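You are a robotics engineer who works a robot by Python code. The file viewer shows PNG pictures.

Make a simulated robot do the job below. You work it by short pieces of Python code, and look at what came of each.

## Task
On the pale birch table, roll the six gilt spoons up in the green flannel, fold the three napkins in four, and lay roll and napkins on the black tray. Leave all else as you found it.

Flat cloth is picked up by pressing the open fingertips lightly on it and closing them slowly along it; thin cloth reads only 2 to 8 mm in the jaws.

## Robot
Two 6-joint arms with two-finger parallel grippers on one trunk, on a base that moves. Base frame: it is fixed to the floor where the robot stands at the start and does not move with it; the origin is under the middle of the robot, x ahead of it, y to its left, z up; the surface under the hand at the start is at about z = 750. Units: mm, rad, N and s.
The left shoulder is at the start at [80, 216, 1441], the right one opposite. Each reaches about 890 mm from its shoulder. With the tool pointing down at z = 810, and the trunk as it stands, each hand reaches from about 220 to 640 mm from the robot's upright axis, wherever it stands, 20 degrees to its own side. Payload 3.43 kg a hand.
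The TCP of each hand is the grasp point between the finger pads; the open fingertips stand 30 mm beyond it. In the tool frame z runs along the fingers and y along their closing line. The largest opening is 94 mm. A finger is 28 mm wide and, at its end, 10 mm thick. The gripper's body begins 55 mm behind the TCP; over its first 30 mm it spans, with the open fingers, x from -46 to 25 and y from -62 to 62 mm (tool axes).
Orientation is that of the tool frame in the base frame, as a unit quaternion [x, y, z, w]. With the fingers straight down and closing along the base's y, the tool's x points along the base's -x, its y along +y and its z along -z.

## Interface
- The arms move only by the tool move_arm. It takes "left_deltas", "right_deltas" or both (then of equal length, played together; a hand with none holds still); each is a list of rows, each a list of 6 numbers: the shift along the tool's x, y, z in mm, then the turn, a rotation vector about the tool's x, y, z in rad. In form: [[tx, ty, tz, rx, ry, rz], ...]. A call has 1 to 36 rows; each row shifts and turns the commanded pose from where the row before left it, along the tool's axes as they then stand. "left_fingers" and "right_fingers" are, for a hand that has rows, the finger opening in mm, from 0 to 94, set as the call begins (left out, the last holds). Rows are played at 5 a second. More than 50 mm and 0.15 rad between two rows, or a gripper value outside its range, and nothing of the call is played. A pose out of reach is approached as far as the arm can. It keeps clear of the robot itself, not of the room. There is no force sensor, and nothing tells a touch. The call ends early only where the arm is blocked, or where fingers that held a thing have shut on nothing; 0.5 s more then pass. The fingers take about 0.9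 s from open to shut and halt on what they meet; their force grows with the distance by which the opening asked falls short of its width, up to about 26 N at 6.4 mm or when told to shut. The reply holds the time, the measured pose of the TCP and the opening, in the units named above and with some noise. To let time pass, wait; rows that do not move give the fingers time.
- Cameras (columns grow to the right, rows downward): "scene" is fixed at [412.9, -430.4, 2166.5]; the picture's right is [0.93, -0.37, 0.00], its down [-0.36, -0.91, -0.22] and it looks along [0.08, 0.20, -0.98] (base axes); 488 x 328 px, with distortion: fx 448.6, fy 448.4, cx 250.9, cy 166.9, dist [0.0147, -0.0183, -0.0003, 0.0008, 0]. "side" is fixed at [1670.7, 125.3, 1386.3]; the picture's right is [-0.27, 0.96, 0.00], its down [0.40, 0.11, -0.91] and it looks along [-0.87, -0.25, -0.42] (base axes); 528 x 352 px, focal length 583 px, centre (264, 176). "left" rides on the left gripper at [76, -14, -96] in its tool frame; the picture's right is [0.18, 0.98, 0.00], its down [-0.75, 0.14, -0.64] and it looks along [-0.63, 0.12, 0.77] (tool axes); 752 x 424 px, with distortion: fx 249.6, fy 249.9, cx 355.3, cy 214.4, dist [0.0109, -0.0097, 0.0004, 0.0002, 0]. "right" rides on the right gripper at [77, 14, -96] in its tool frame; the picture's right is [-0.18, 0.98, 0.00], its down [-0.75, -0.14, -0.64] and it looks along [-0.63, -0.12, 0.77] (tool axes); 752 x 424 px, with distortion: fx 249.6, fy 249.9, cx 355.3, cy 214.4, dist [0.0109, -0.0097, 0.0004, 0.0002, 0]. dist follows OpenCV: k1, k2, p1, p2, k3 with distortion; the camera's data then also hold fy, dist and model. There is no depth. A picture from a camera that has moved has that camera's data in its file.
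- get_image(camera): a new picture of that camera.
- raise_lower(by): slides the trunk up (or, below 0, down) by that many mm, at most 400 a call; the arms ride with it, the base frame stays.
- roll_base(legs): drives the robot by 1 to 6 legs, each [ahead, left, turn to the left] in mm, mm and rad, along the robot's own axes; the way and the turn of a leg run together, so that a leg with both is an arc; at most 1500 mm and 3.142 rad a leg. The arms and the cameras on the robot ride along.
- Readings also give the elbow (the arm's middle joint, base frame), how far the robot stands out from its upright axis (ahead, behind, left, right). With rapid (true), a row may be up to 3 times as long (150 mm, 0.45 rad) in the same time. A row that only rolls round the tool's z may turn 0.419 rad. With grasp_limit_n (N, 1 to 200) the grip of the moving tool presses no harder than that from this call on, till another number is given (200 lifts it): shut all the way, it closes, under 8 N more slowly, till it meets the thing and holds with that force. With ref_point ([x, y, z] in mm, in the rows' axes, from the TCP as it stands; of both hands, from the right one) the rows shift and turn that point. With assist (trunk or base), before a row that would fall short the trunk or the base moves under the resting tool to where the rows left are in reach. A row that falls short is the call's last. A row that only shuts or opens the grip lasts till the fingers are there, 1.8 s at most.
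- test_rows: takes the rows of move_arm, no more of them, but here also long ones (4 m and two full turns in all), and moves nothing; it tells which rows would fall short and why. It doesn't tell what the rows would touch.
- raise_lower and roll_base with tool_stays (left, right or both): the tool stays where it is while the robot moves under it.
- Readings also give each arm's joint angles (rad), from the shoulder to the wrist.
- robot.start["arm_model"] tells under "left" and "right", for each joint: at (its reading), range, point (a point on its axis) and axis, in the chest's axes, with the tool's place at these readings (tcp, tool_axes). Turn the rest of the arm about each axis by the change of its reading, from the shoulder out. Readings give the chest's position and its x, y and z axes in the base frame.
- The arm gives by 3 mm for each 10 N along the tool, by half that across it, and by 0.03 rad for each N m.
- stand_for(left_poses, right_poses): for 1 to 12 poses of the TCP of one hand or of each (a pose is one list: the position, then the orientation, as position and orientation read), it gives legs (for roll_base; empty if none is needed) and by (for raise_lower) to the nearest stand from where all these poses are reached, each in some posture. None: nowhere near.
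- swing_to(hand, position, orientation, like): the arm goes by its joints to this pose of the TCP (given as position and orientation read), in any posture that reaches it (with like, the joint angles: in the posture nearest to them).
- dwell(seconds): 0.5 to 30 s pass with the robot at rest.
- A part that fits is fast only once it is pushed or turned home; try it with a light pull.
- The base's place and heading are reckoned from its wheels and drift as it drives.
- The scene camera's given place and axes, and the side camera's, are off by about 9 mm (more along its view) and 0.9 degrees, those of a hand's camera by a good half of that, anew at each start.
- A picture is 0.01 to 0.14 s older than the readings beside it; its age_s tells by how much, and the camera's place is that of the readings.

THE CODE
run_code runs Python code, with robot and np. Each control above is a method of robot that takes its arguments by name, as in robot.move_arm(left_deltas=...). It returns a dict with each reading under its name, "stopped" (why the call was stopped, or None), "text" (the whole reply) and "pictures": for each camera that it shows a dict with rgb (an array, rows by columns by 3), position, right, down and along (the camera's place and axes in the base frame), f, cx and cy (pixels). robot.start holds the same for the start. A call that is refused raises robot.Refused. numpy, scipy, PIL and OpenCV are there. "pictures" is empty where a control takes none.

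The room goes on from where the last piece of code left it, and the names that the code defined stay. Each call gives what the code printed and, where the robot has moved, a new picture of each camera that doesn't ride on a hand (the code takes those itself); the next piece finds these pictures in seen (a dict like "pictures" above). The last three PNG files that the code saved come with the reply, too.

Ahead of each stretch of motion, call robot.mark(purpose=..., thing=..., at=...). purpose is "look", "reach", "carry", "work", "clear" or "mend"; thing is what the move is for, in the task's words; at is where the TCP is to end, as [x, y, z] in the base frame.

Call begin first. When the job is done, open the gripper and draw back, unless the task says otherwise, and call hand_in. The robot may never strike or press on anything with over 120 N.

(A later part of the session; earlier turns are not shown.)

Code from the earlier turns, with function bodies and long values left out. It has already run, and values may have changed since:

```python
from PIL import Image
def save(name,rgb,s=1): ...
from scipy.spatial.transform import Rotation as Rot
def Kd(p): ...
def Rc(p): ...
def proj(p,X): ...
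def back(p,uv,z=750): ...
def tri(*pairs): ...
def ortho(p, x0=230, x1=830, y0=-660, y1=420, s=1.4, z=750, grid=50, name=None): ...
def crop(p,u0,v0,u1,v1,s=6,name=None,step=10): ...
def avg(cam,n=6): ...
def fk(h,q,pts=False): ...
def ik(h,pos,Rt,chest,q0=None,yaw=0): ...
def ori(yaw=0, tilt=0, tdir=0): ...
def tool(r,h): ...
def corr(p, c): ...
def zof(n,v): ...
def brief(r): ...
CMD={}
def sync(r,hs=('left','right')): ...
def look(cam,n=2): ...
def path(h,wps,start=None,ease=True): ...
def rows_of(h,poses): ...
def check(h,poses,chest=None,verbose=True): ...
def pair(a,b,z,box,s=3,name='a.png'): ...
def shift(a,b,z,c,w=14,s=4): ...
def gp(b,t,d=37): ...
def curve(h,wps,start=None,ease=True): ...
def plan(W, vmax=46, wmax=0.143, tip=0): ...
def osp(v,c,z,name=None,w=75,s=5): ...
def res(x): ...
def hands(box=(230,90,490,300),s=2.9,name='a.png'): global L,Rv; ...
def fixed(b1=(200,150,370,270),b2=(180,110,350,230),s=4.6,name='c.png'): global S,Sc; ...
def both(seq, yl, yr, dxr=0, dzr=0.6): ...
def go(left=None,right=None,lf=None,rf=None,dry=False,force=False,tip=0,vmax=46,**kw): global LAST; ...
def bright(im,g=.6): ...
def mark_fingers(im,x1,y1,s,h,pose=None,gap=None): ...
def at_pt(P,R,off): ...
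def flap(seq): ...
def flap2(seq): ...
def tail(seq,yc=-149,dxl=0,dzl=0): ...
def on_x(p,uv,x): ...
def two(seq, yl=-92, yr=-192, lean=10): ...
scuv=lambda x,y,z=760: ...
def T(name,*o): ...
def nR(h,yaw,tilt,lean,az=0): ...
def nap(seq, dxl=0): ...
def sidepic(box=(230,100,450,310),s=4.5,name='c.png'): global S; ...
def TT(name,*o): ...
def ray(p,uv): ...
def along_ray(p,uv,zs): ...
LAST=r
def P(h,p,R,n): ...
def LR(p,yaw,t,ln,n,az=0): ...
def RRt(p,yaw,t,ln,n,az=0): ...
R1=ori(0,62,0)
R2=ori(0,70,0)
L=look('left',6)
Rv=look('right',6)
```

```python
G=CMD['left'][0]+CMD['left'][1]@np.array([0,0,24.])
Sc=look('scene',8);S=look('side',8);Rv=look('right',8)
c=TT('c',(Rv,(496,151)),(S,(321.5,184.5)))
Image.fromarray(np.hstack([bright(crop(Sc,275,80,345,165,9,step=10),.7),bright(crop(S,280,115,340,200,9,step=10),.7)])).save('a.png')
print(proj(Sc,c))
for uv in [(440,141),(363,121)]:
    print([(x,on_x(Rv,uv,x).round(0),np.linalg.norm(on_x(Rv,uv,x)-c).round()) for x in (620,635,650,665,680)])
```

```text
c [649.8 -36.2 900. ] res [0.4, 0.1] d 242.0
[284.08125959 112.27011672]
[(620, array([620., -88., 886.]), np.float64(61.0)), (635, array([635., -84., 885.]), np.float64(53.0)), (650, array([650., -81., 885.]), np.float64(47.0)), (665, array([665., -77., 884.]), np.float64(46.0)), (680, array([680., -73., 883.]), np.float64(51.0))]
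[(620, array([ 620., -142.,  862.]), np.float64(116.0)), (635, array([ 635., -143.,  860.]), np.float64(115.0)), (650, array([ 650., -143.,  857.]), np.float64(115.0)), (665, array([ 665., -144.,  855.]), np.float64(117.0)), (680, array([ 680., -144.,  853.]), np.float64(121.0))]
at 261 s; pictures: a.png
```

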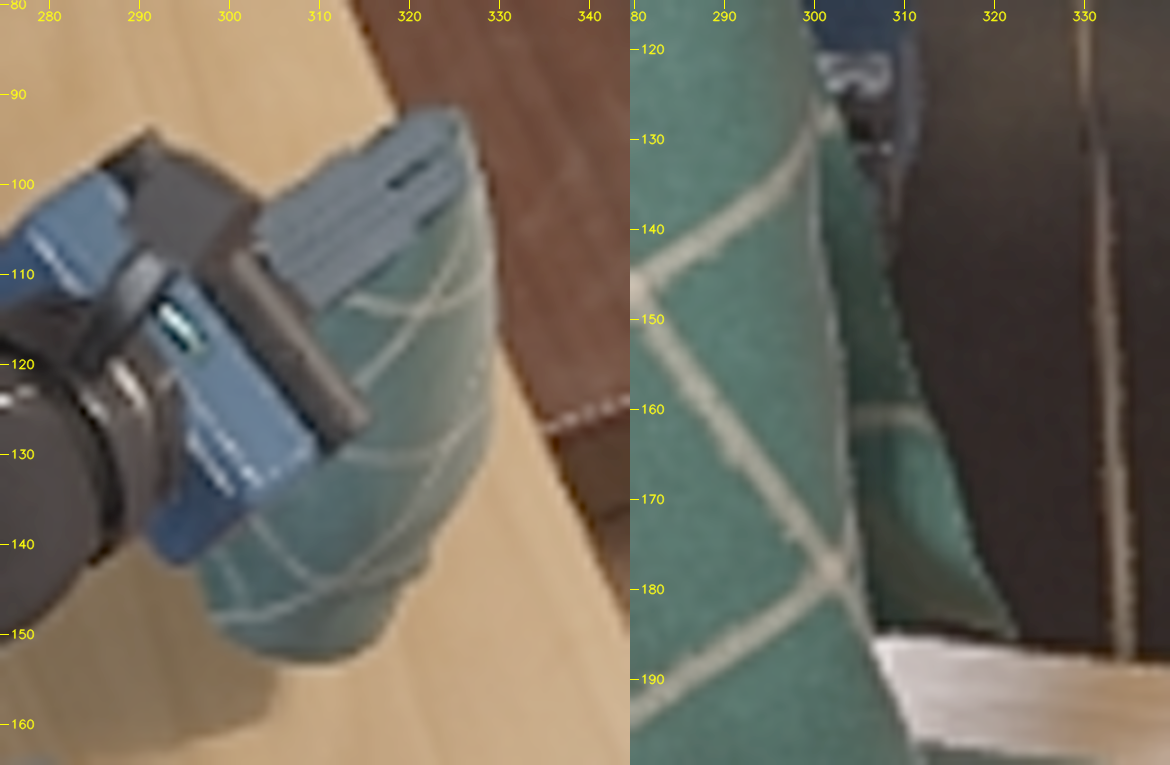

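```python
R2=Rot.from_euler('z',-8,degrees=True).as_matrix()@ori(0,72,0)
go(right=[([590,-80,922],R2,6),([640,-76,910],R2,5),([670,-80,908],R2,6)],tip=30,rf=94)
robot.dwell(seconds=.5)
Rv=look('right',3);sidepic((230,100,350,270),5)
Image.fromarray(bright(crop(Rv,250,60,520,290,4,step=20),.6)).save('a.png')
```

```text
right rows 17 max step 17 turn 0.054 ik err 0.2 margin 0.46 dq 0.07 elbow z 977 [-0.9  -0.01  1.71 -1.15 -1.11  1.26]
17 rows: right hand would fall short: row 2, 3, 4, 5, 6, 7, 8, 9, 10, 11, 12, 13, 14, 15, 16 (row 2: the arm would meet the other arm; short by 10.0 mm and 0.035 rad; another posture of the arm reaches the last pose; with assist the robot looks for a place from which the rows are in reach)
Traceback (most recent call last):
  File "code111", line 2, in <module>
    go(right=[([590,-80,922],R2,6),([640,-76,910],R2,5),([670,-80,908],R2,6)],tip=30,rf=94)
    ~~^^^^^^^^^^^^^^^^^^^^^^^^^^^^^^^^^^^^^^^^^^^^^^^^^^^^^^^^^^^^^^^^^^^^^^^^^^^^^^^^^^^^^
  File "code27", line 18, in go
    if not ok and not force: raise Exception('not in reach; nothing moved')
                             ^^^^^^^^^^^^^^^^^^^^^^^^^^^^^^^^^^^^^^^^^^^^^^
Exception: not in reach; nothing moved
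at 261 s; pictures: scene, side
```

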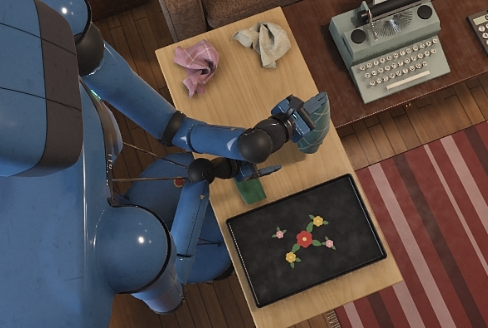

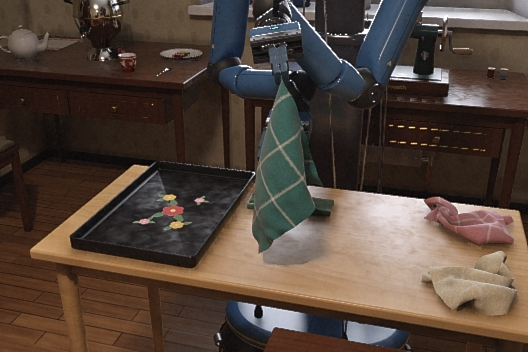

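```python
for dy,az,tl in [(-50,0,78),(-50,-8,80),(-70,-8,80)]:
    R2=Rot.from_euler('z',az,degrees=True).as_matrix()@ori(0,tl,0)
    print(dy,az,tl)
    go(left=[(CMD['left'][0]+CMD['left'][1][:,2]*30+[0,dy,0],None,6),(None,None,11)],right=[([595,-80+dy,915],R2,6),([640,-76+dy,910],R2,5),([670,-80+dy,908],R2,6)],tip=30,dry=True)
```

```text
-50 0 78
left rows 17 max step 12 turn 0.000 ik err 0.1 margin 0.39 dq 0.03 elbow z 1010 [-0.9   0.41  1.91 -1.07 -1.61 -2.55]
right rows 17 max step 11 turn 0.067 ik err 0.2 margin 0.45 dq 0.09 elbow z 978 [-0.74 -0.19  1.81 -1.22 -0.78  1.28]
17 rows: every row is in reach
-50 -8 80
left rows 17 max step 12 turn 0.000 ik err 0.1 margin 0.39 dq 0.03 elbow z 1010 [-0.9   0.41  1.91 -1.07 -1.61 -2.55]
right rows 17 max step 11 turn 0.083 ik err 0.1 margin 0.46 dq 0.12 elbow z 977 [-0.82 -0.13  1.72 -1.34 -0.98  1.42]
17 rows: every row is in reach
-70 -8 80
left rows 17 max step 17 turn 0.000 ik err 0.1 margin 0.39 dq 0.05 elbow z 1010 [-0.93  0.44  1.85 -1.09 -1.61 -2.51]
right rows 17 max step 11 turn 0.083 ik err 0.1 margin 0.46 dq 0.11 elbow z 977 [-0.77 -0.16  1.76 -1.33 -0.93  1.41]
17 rows: every row is in reach
at 261 s; pictures: scene, side
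```

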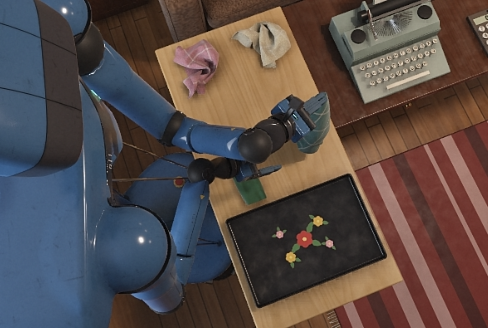

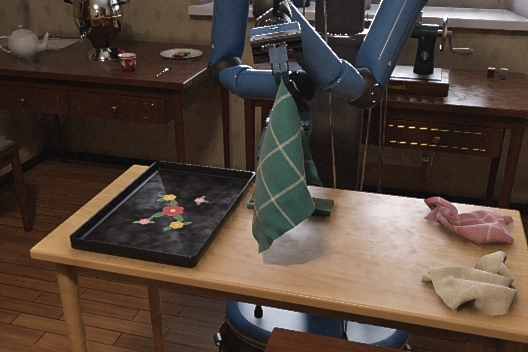

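```python
dy=-50;R2=Rot.from_euler('z',-8,degrees=True).as_matrix()@ori(0,80,0)
go(left=[(CMD['left'][0]+CMD['left'][1][:,2]*30+[0,dy,0],None,6),(None,None,11)],right=[([595,-80+dy,915],R2,6),([640,-76+dy,910],R2,5),([672,-80+dy,908],R2,6)],tip=30,rf=94)
robot.dwell(seconds=.5)
Rv=look('right',3);sidepic((210,100,330,270),5)
Image.fromarray(bright(crop(Rv,250,60,520,290,4,step=20),.6)).save('a.png')
```

```text
left rows 17 max step 12 turn 0.000 ik err 0.1 margin 0.39 dq 0.03 elbow z 1010 [-0.9   0.41  1.91 -1.07 -1.61 -2.55]
right rows 17 max step 11 turn 0.083 ik err 0.2 margin 0.46 dq 0.12 elbow z 977 [-0.81 -0.12  1.72 -1.34 -0.97  1.41]
t=264.6 stop=None | l [679.0, -167.4, 1133.7] gap 1.8 err [-0.1, 0.2, -0.3] 0.007 | r [642.5, -126.2, 913.3] gap 94.0 err [-0.2, -0.3, 0.1] 0.005
at 266 s; pictures: scene, side, c.png, a.png
```

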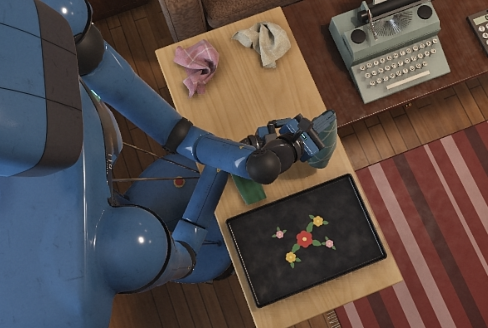

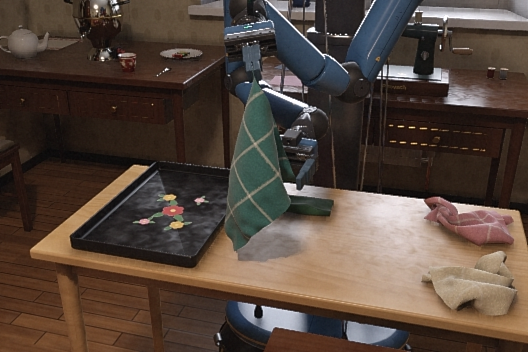

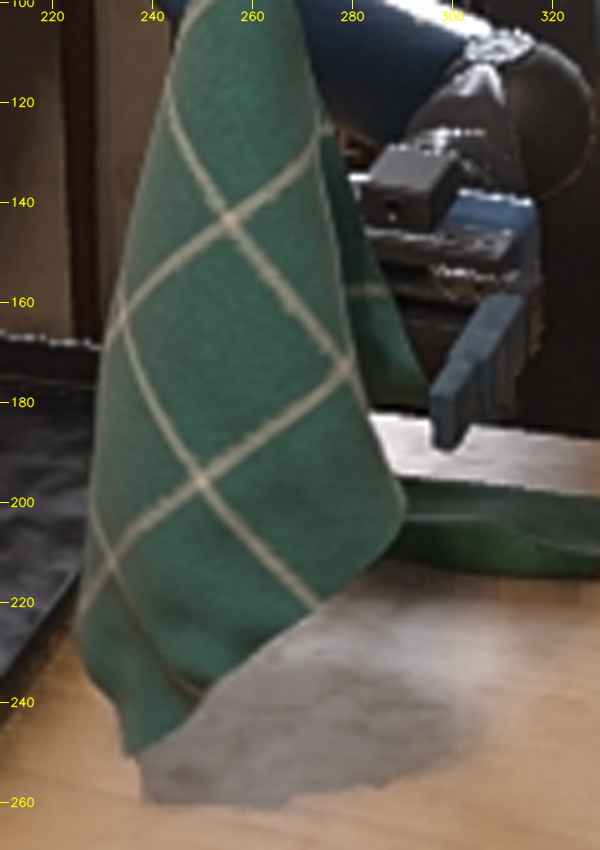

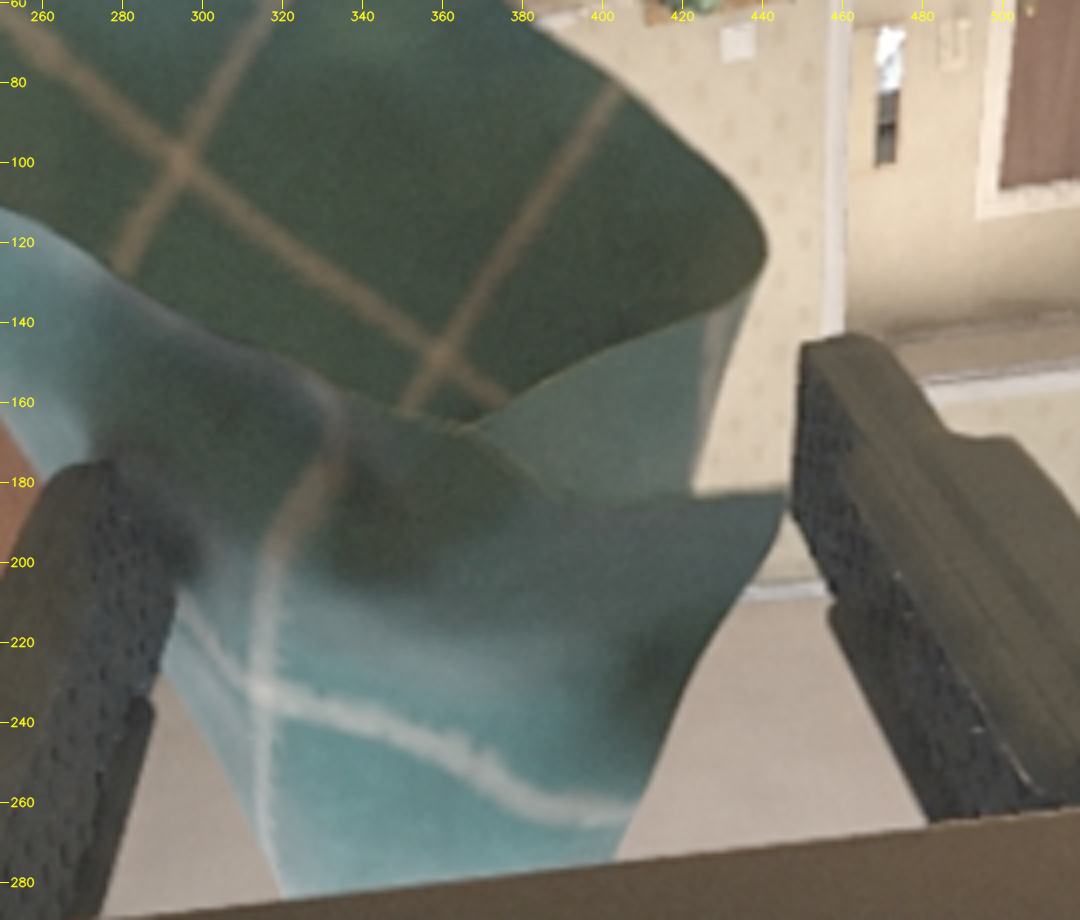

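```python
c=TT('c',(Rv,(446,181.5)),(S,(296,180.5)))
s=TT('stripe',(Rv,(408,263)),(S,(287.5,157.5)))
p,R=tool(LAST,'right');print((R.T@(c-p)).round(1),(R.T@(s-p)).round(1))
```

```text
c [668.7 -84.1 912.7] res [2.8, 0.8] d 216.0
stripe [ 638.8 -108.1  945.1] res [0.9, 0.2] d 190.0
[-2.9 45.2 20.1] [-30.3  17.4 -11.5]
at 266 s; pictures: none, as the robot has not moved
```

```python
go(right=[(CMD['right'][0]+R2@np.array([0,6,10.]),R2,4),(CMD['right'][0]+R2@np.array([0,14,10.]),R2,4)],rf=0,grasp_limit_n=12)
if LAST['right_finger_gap']>10:
    r=robot.dwell(seconds=1);LAST=r;brief(r)
Rv=look('right',3);sidepic((210,100,330,270),5)
Image.fromarray(bright(crop(Rv,250,60,520,290,4,step=20),.6)).save('a.png')
```

```text
right rows 8 max step 4 turn 0.000 ik err 0.0 margin 0.85 dq 0.01 elbow z 977 [-0.81 -0.07  1.67 -1.34 -0.97  1.42]
t=267.8 stop=None | l [679.1, -167.3, 1133.6] gap 1.8 err [0.0, 0.3, -0.4] 0.007 | r [654.3, -113.8, 911.7] gap 58.0 err [-0.1, -0.4, 0.2] 0.005
t=268.8 stop=None | l [679.1, -167.4, 1133.7] gap 1.8 err [0.0, 0.2, -0.3] 0.007 | r [654.3, -113.6, 911.9] gap 38.0 err [-0.1, -0.2, 0.4] 0.005
at 269 s; pictures: scene, side, c.png, a.png
```

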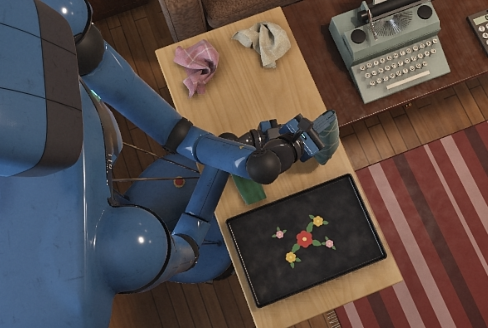

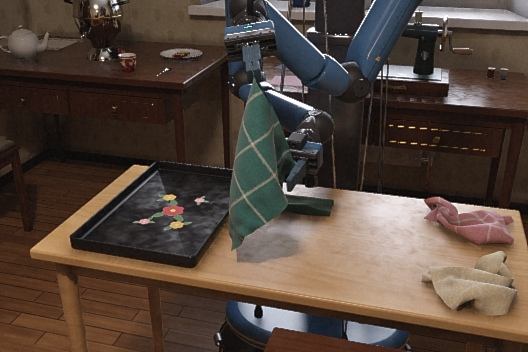

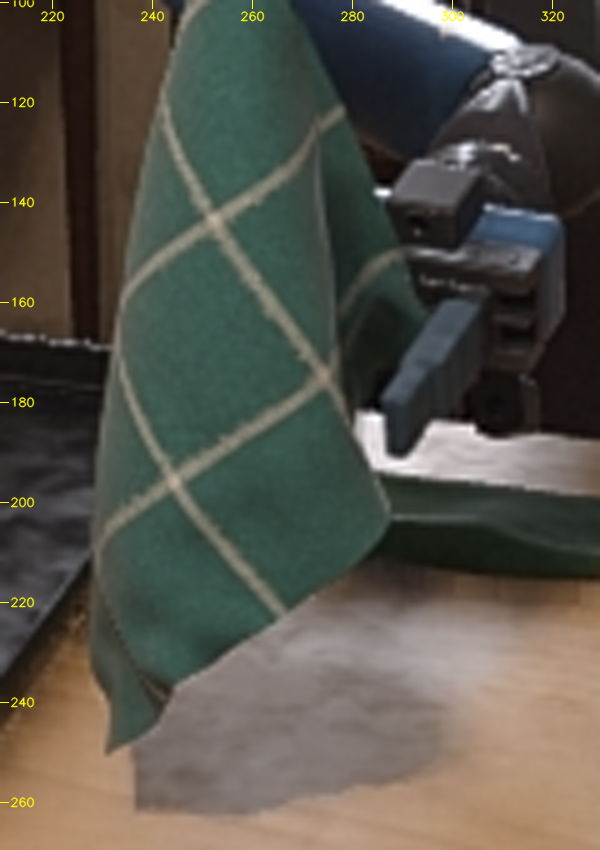

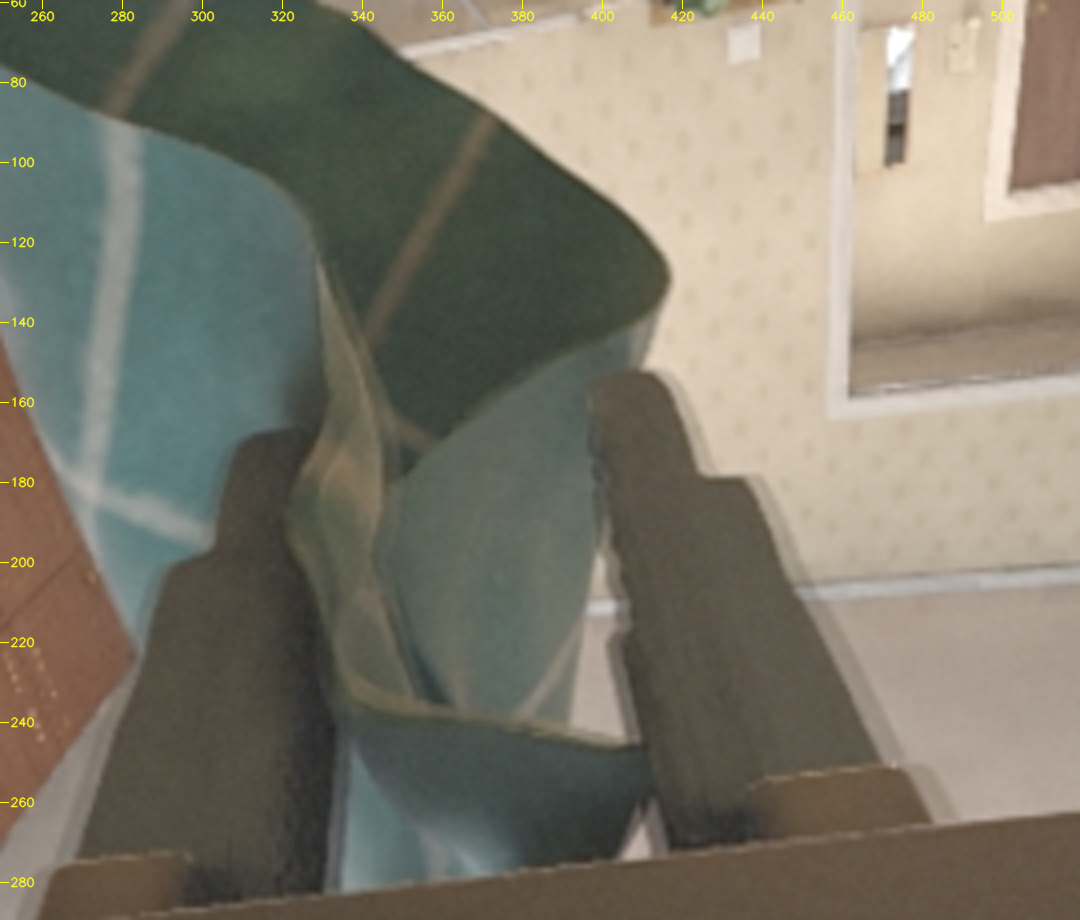

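```python
r=robot.dwell(seconds=.5);LAST=r;brief(r)
Rv=look('right',3);sidepic((230,110,330,220),8)
Image.fromarray(bright(crop(Rv,270,90,470,290,4.5,step=20),.6)).save('a.png')
```

```text
t=273.0 stop=None | l [679.0, -167.4, 1133.7] gap 1.8 err [-0.1, 0.2, -0.3] 0.007 | r [653.9, -113.4, 912.0] gap 6.5 err [-0.5, -0.0, 0.5] 0.004
at 273 s; pictures: scene, side, c.png, a.png
```

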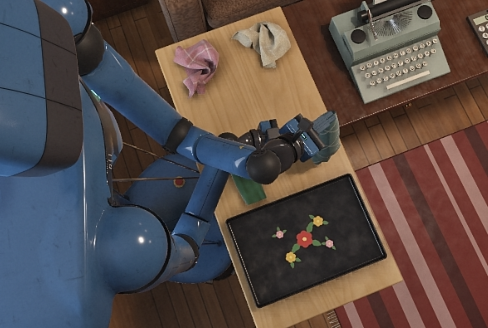

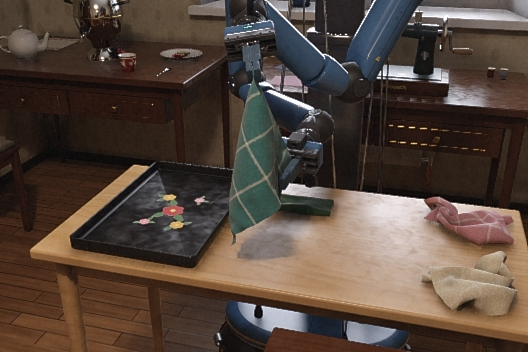

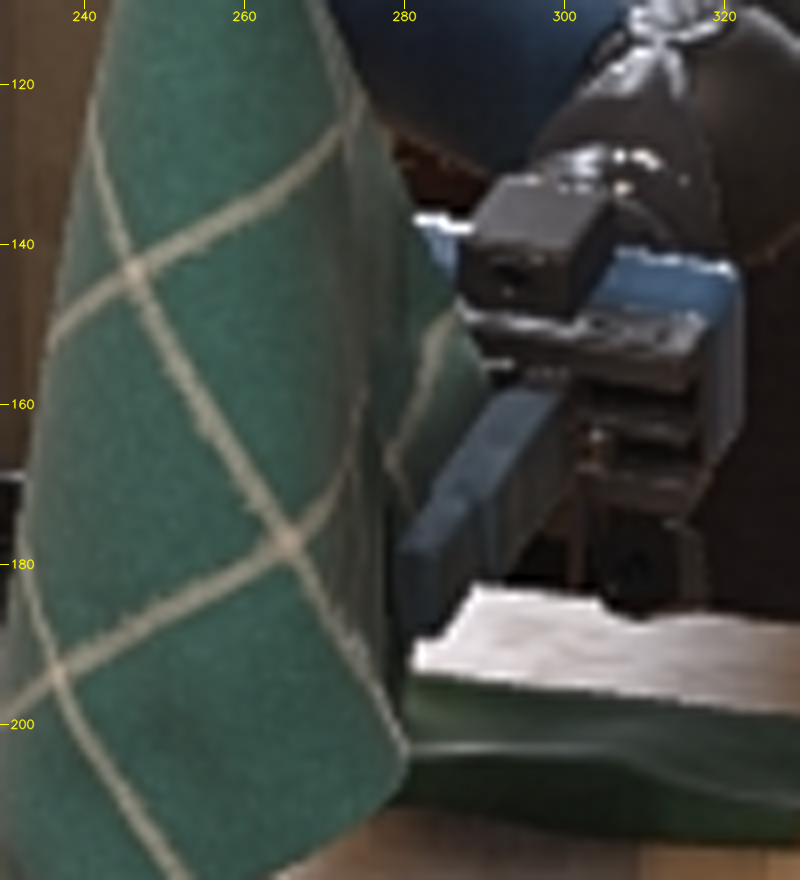

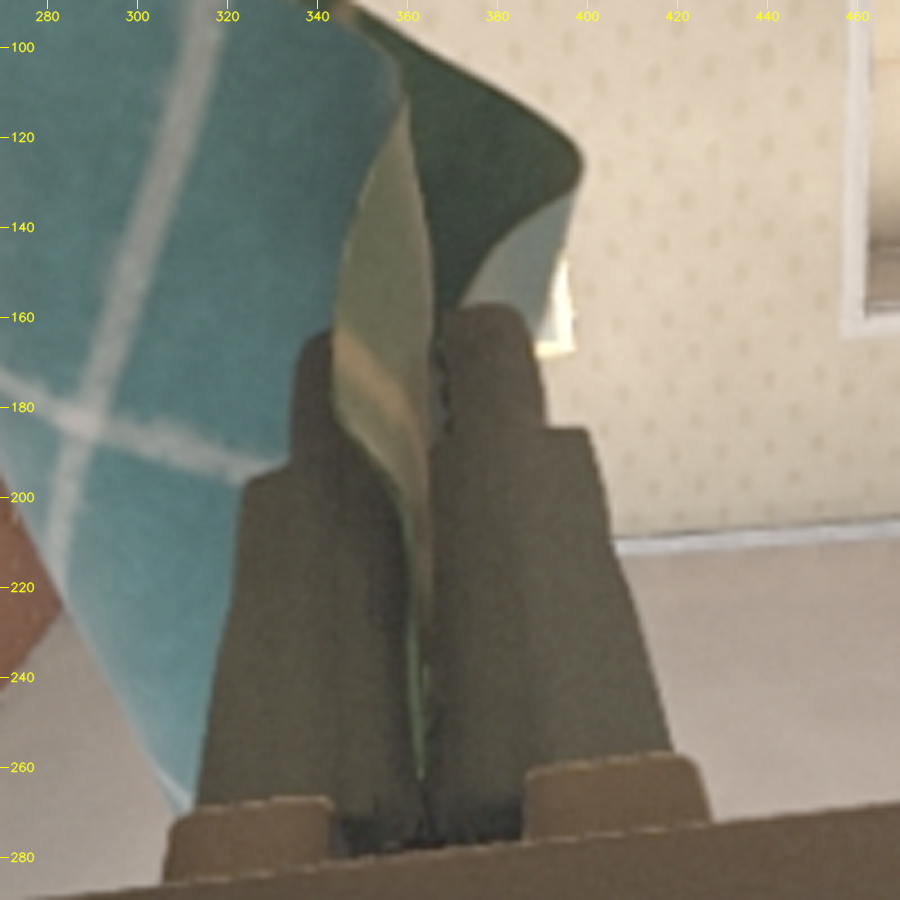

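```python
go(rf=16,grasp_limit_n=200)
go(right=[(CMD['right'][0]+R2@np.array([10,-12,-42.]),R2,7)])
Rv=look('right',3);sidepic((230,110,330,220),8)
Image.fromarray(bright(crop(Rv,270,90,470,290,4.5,step=20),.6)).save('a.png')
```

```text
t=278.4 stop=None | l [679.0, -167.4, 1133.7] gap 1.8 err [-0.1, 0.2, -0.3] 0.007 | r [654.1, -113.4, 911.5] gap 16.5 err [-0.3, -0.0, 0.0] 0.004
right rows 7 max step 10 turn 0.000 ik err 0.2 margin 0.82 dq 0.02 elbow z 977 [-0.91 -0.17  1.75 -1.36 -1.06  1.46]
t=280.1 stop=None | l [679.0, -167.4, 1133.7] gap 1.8 err [-0.1, 0.2, -0.3] 0.007 | r [609.8, -120.0, 909.2] gap 16.5 err [-0.3, -0.7, 0.3] 0.003
at 281 s; pictures: scene, side, c.png, a.png
```

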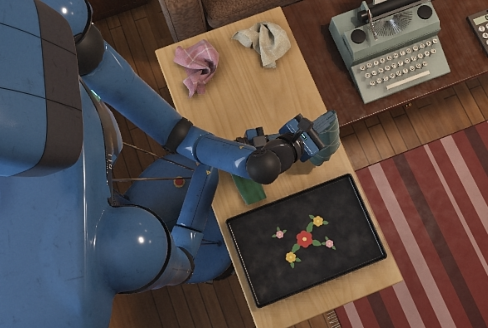

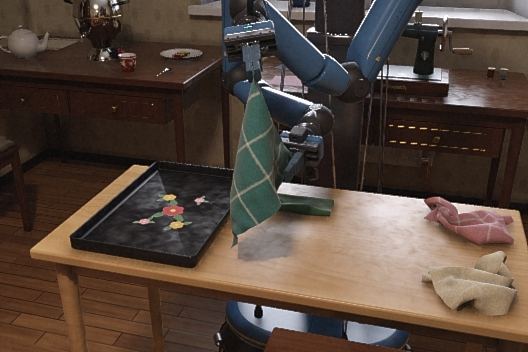

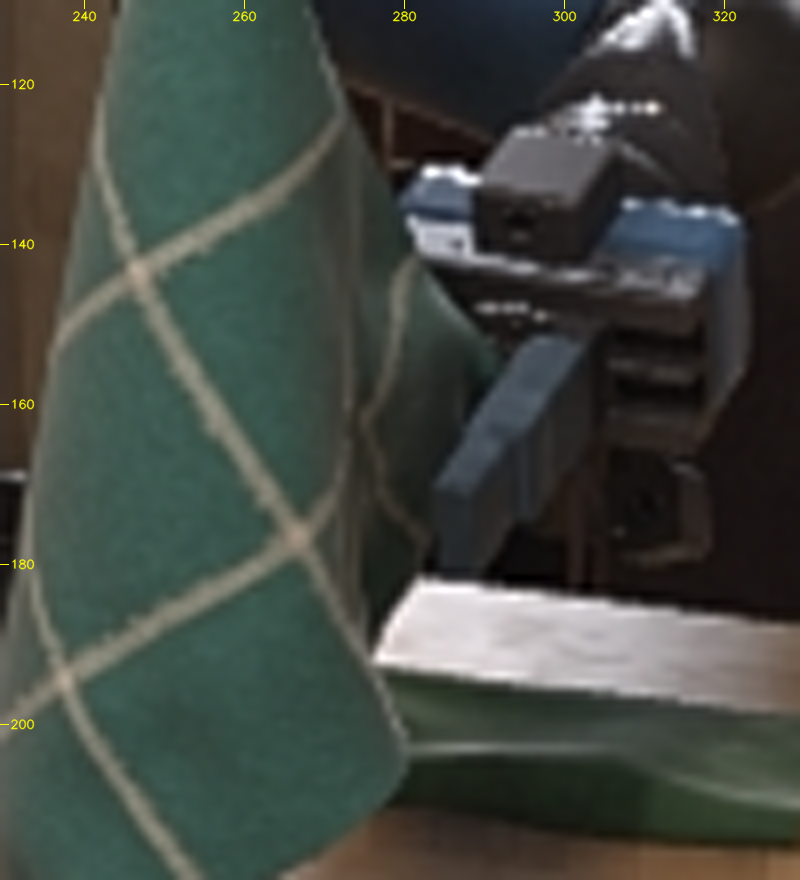

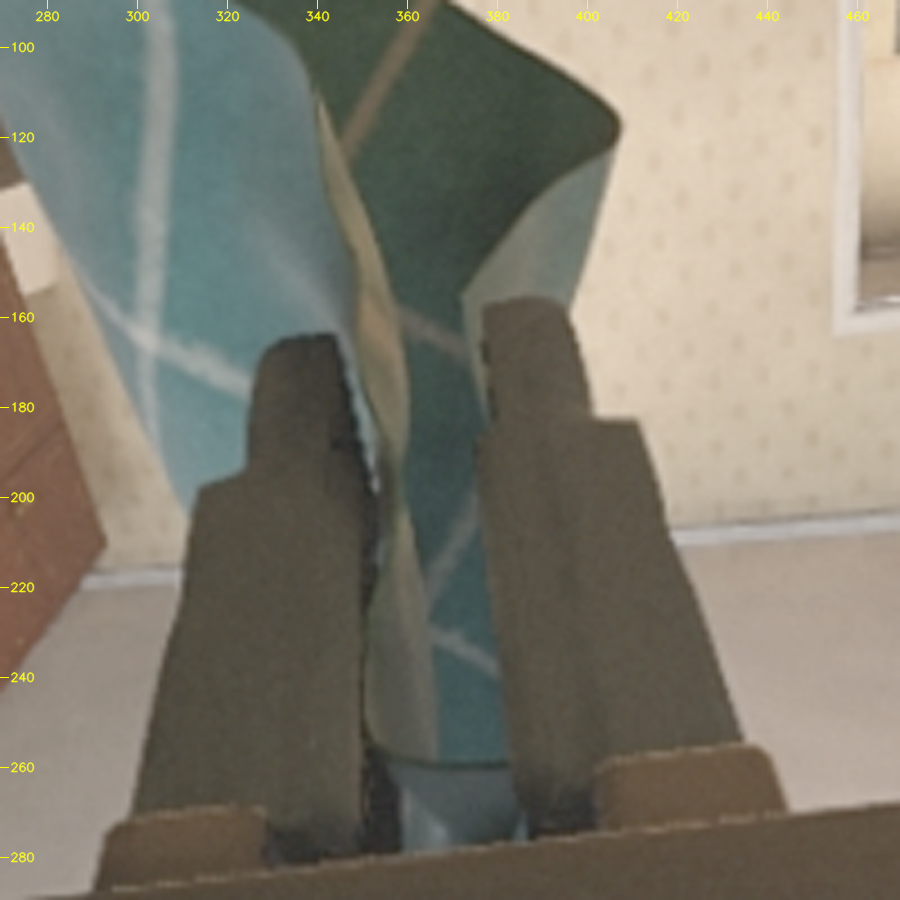

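```python
go(right=[(CMD['right'][0]+R2@np.array([0,-6,-26.]),R2,6)],rf=20)
Rv=look('right',3);sidepic((230,110,330,220),8)
Image.fromarray(bright(crop(Rv,270,90,470,290,4.5,step=20),.6)).save('a.png')
```

```text
right rows 6 max step 6 turn 0.000 ik err 0.1 margin 0.76 dq 0.02 elbow z 977 [-0.98 -0.21  1.81 -1.37 -1.13  1.46]
t=282.6 stop=None | l [679.0, -167.4, 1133.7] gap 1.8 err [-0.1, 0.2, -0.3] 0.007 | r [584.1, -121.8, 913.9] gap 20.5 err [0.2, -0.1, 0.5] 0.002
at 283 s; pictures: scene, side, c.png, a.png
```

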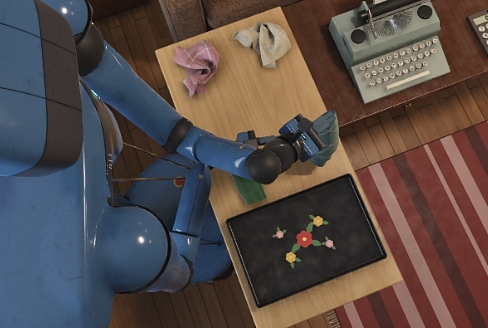

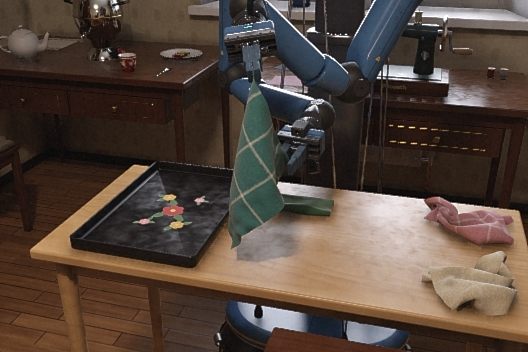

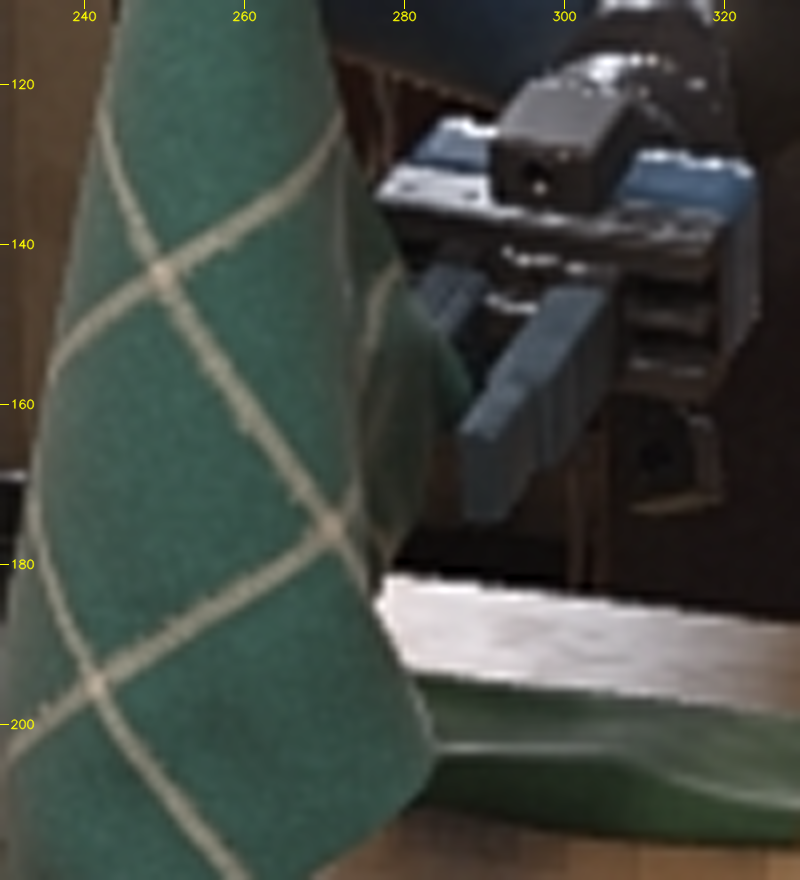

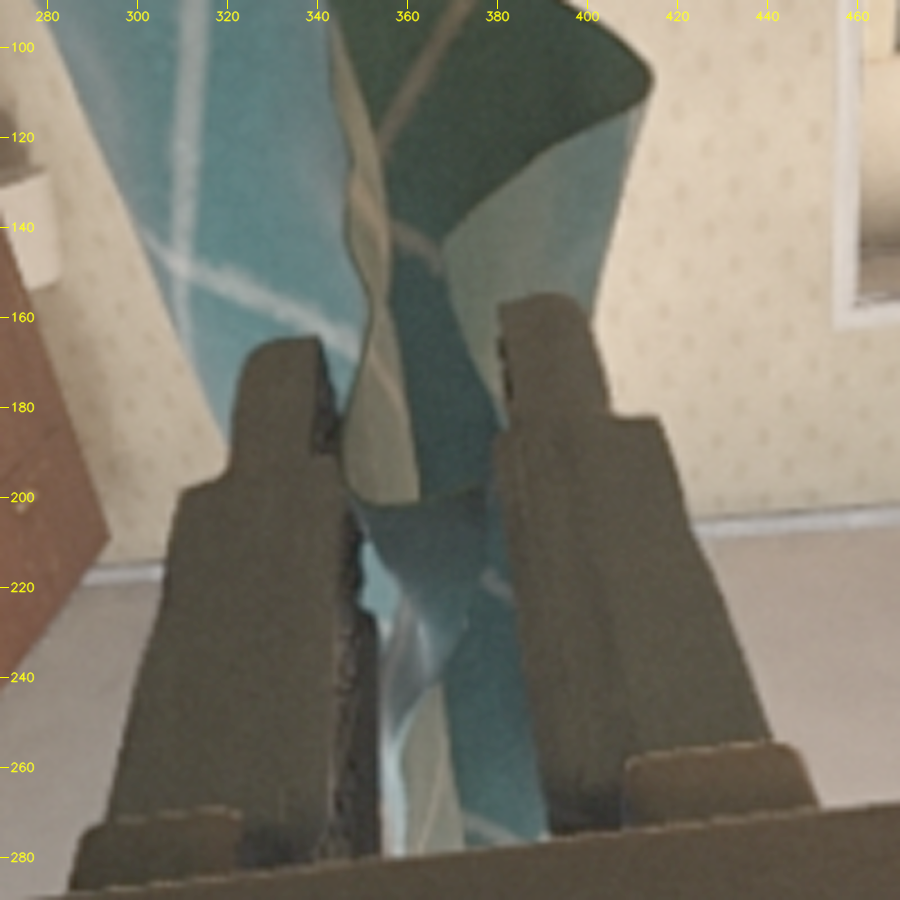

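```python
go(right=[(CMD['right'][0]+R2@np.array([0,0,-2.]),R2,5)],rf=0,grasp_limit_n=9)
r=robot.dwell(seconds=.6);LAST=r;brief(r)
Rv=look('right',3)
Image.fromarray(bright(crop(Rv,270,90,470,290,4.5,step=20),.6)).save('a.png')
```

```text
t=284.9 stop=None | l [679.0, -167.4, 1133.7] gap 1.8 err [-0.1, 0.2, -0.3] 0.007 | r [581.8, -121.8, 913.9] gap 11.8 err [-0.2, -0.4, 0.1] 0.003
t=285.6 stop=None | l [679.0, -167.4, 1133.7] gap 1.8 err [-0.1, 0.2, -0.3] 0.007 | r [581.8, -121.8, 913.9] gap 11.8 err [-0.2, -0.4, 0.1] 0.003
at 286 s; pictures: scene, side, a.png
```

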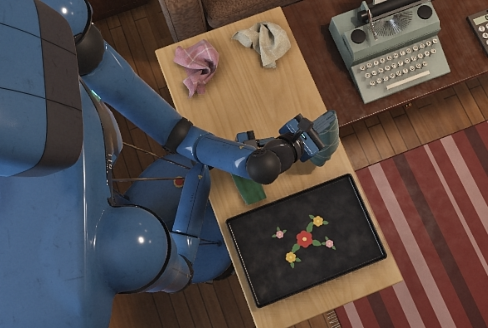

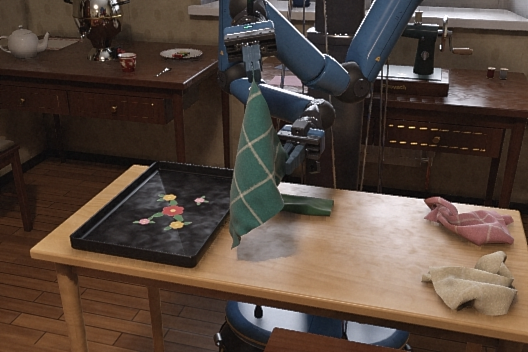

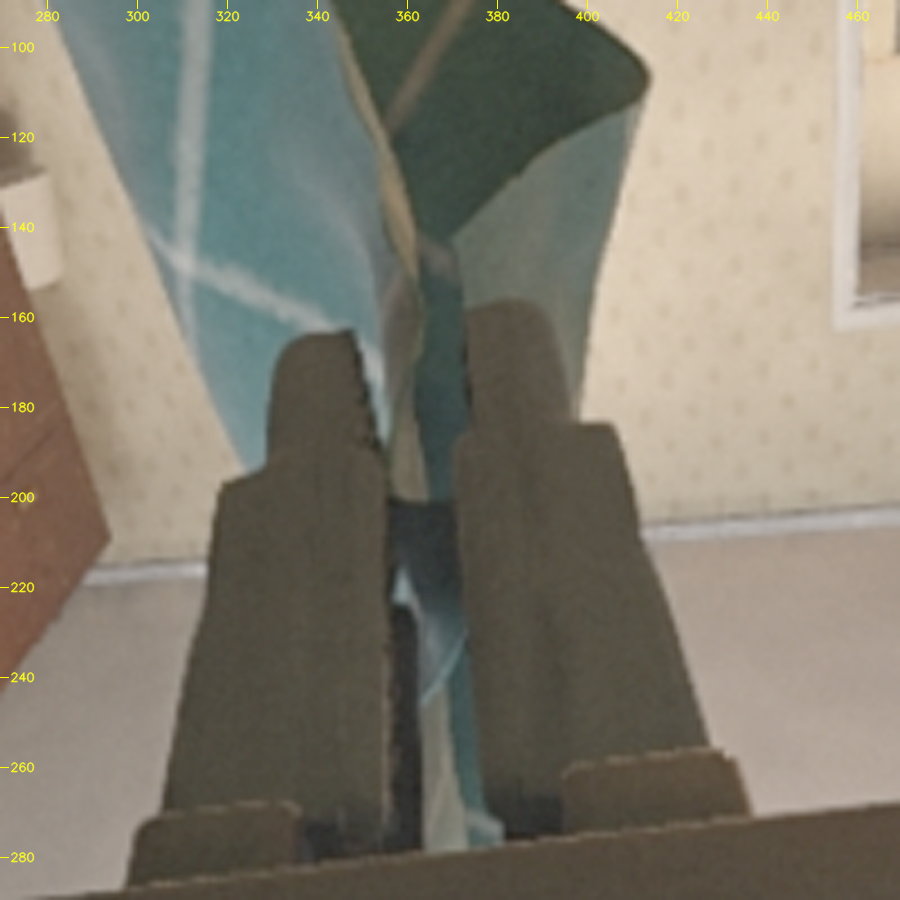

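```python
robot.mark(purpose='work',thing='teal napkin (spread)',at=[635,20,1065])
go(left=[LR([690,-90,1105],155,62,0,6,12),LR([668,-20,1070],120,53,0,6,4),LR([655,18,1050],90,45,0,6)],
   right=[RRt([615,-160,935],25,70,0,6,-5),RRt([635,-195,995],60,57,0,6,-2),RRt([655,-208,1050],90,45,0,6)])
robot.dwell(seconds=.5)
hands(box=(150,0,600,330),s=1.7,name='a.png');sidepic((200,70,420,290),4.5)
```

```text
left rows 18 max step 17 turn 0.125 ik err 0.1 margin 0.13 dq 0.09 elbow z 981 [-0.33  0.06  2.43 -0.23 -1.73 -1.37]
right rows 18 max step 14 turn 0.128 ik err 0.1 margin 0.16 dq 0.22 elbow z 977 [-0.41  0.08  2.41 -0.29 -1.74 -1.32]
t=289.5 stop=None | l [637.8, 17.7, 1066.3] gap 1.8 err [-0.2, -0.3, -0.7] 0.004 | r [638.1, -207.7, 1067.1] gap 11.2 err [0.1, 0.3, 0.1] 0.004
at 290 s; pictures: scene, side, a.png, c.png
```

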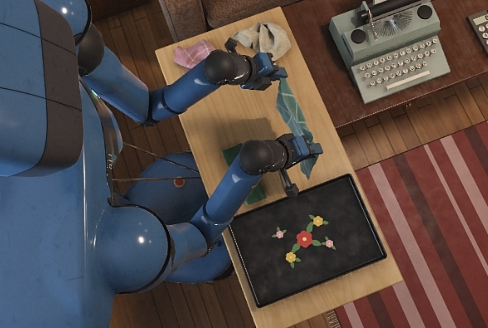

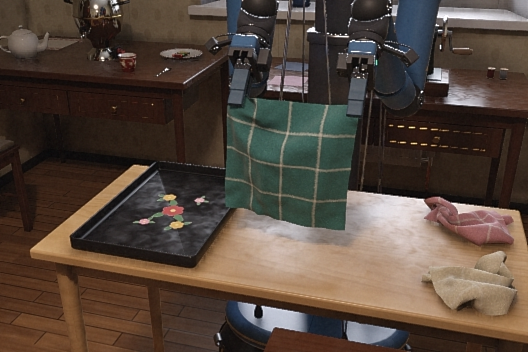

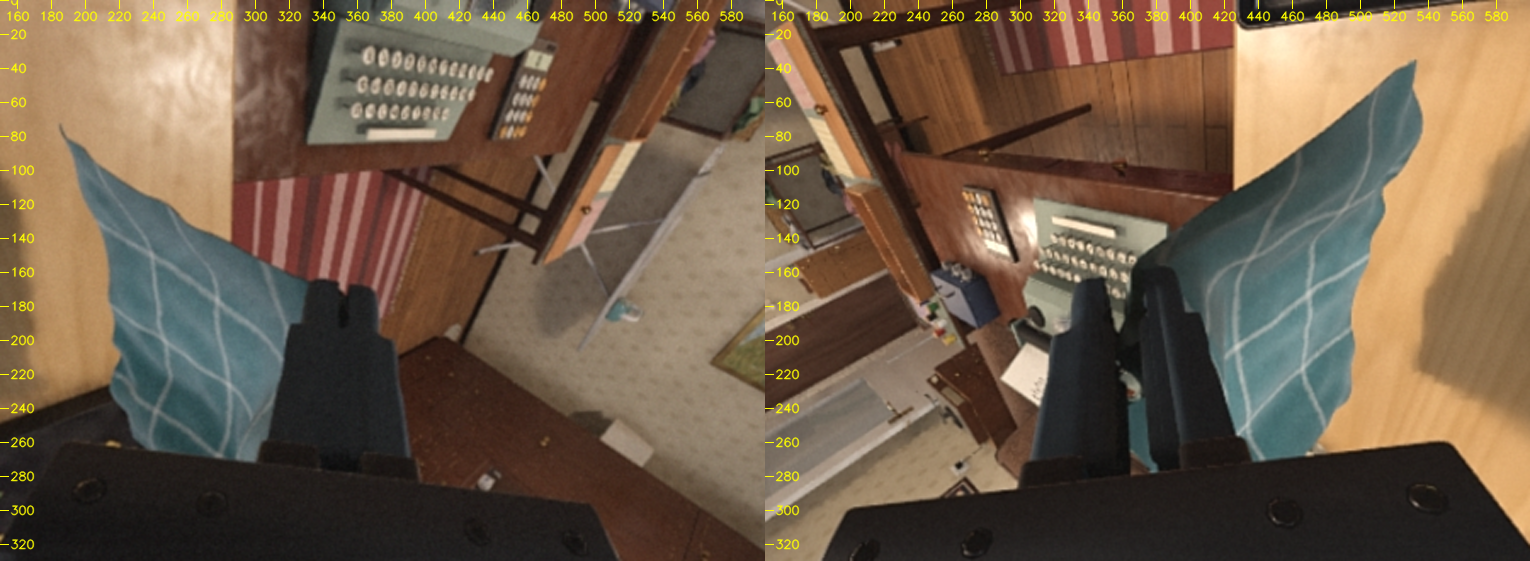

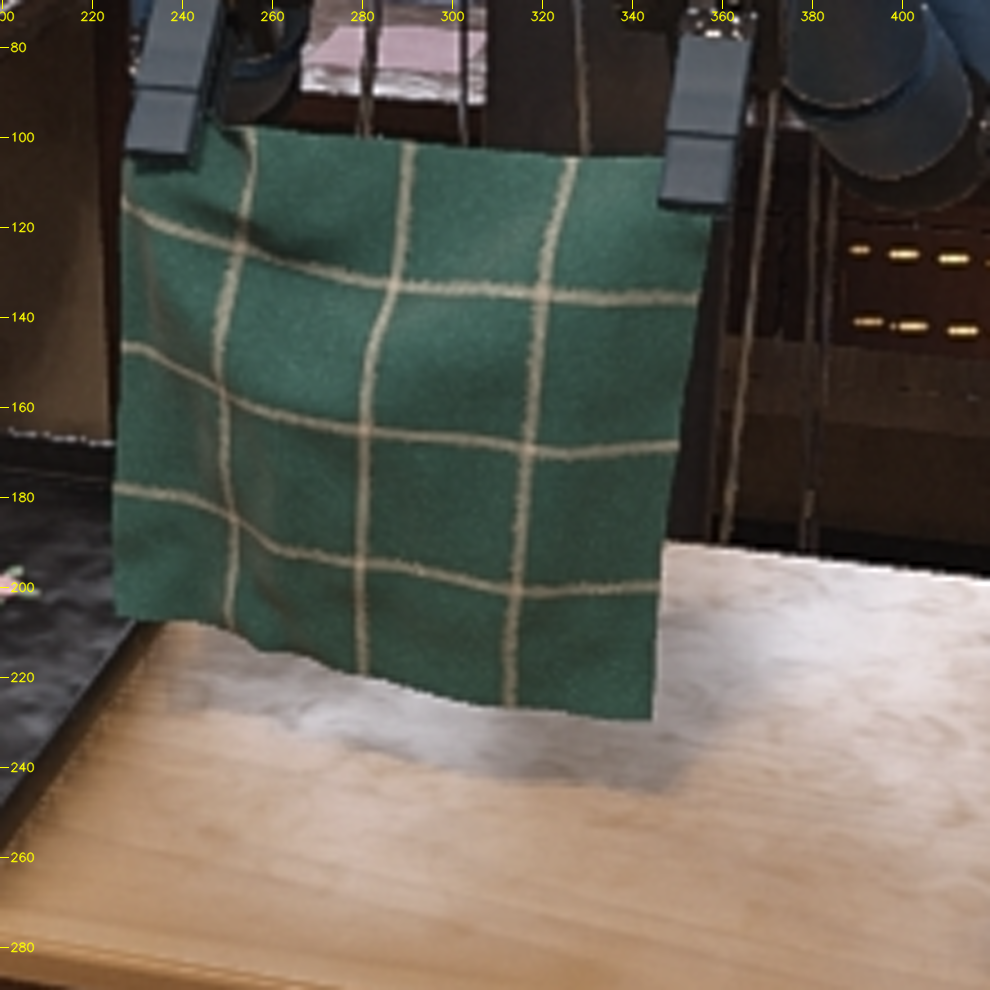

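```python
def lay(seq,yl,yr,dr=0):
    # seq: (x,z,tilt,n, dz of the right grip, dx of the right grip)
    return dict(left=[LR([x,yl,z],90,t,0,n) for x,z,t,n,dz,dx in seq],right=[RRt([x+dx,yr,z+dz],90,t,0,n) for x,z,t,n,dz,dx in seq])
robot.mark(purpose='work',thing='teal napkin (fold in half)',at=[680,33,900])
a=lay([(600,1035,50,4,-12,0),(556,1008,52,4,-18,0),(566,982,48,4,-18,0),(620,938,40,5,-18,0),(692,884,30,6,-18,0)],33,-193)
go(**a,dry=True)
```

```text
left rows 23 max step 20 turn 0.038 ik err 26.9 margin 0.00 dq 0.09 elbow z 977 [-0.21  0.05  1.96 -0.1  -1.5  -1.38]
right rows 23 max step 21 turn 0.038 ik err 0.2 margin 0.05 dq 0.08 elbow z 977 [-0.36  0.07  1.88 -0.18 -1.45 -1.23]
23 rows: left hand would fall short: row 4, 5, 6, 7 (row 4: joint 3 at its end (1 is at the shoulder); short by 10.0 mm and 0.017 rad; another posture of the arm reaches the last pose; with assist the robot looks for a place from which the rows are in reach)
at 290 s; pictures: scene, side
```

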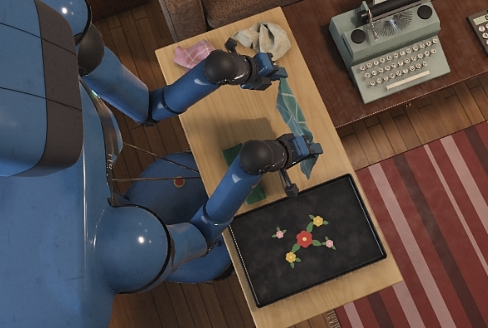

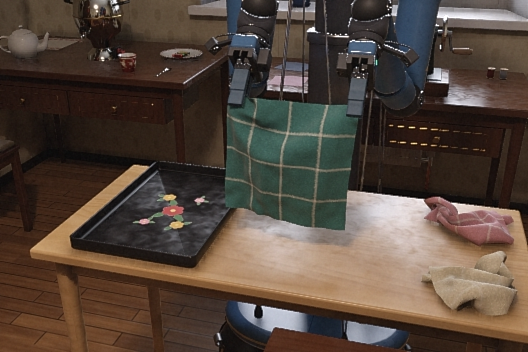

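```python
a=lay([(622,1022,46,4,-12,0),(590,998,46,3,-18,0),(598,978,44,3,-18,0),(648,936,38,5,-18,0),(720,884,32,6,-18,0)],33,-193)
go(**a)
hands(box=(100,0,650,330),s=1.4,name='a.png');sidepic((170,140,400,320),4.5)
Sc=look('scene',3)
A=ortho(L,500,810,-270,90,s=2,z=752,grid=20);B=ortho(Rv,500,810,-270,90,s=2,z=752,grid=20)
Image.fromarray(np.hstack([bright(A,.8),bright(B,.8)])).save('b.png')
```

```text
left rows 21 max step 20 turn 0.023 ik err 0.2 margin 0.04 dq 0.08 elbow z 977 [-0.2   0.1   1.89 -0.1  -1.44 -1.39]
right rows 21 max step 20 turn 0.023 ik err 0.2 margin 0.13 dq 0.08 elbow z 977 [-0.34  0.12  1.8  -0.18 -1.39 -1.24]
t=294.8 stop=None | l [706.8, 33.1, 904.3] gap 1.8 err [-0.5, 0.1, -0.1] 0.003 | r [707.3, -193.2, 886.3] gap 11.2 err [0.0, -0.2, -0.1] 0.005
at 295 s; pictures: scene, side, a.png, c.png, b.png
```

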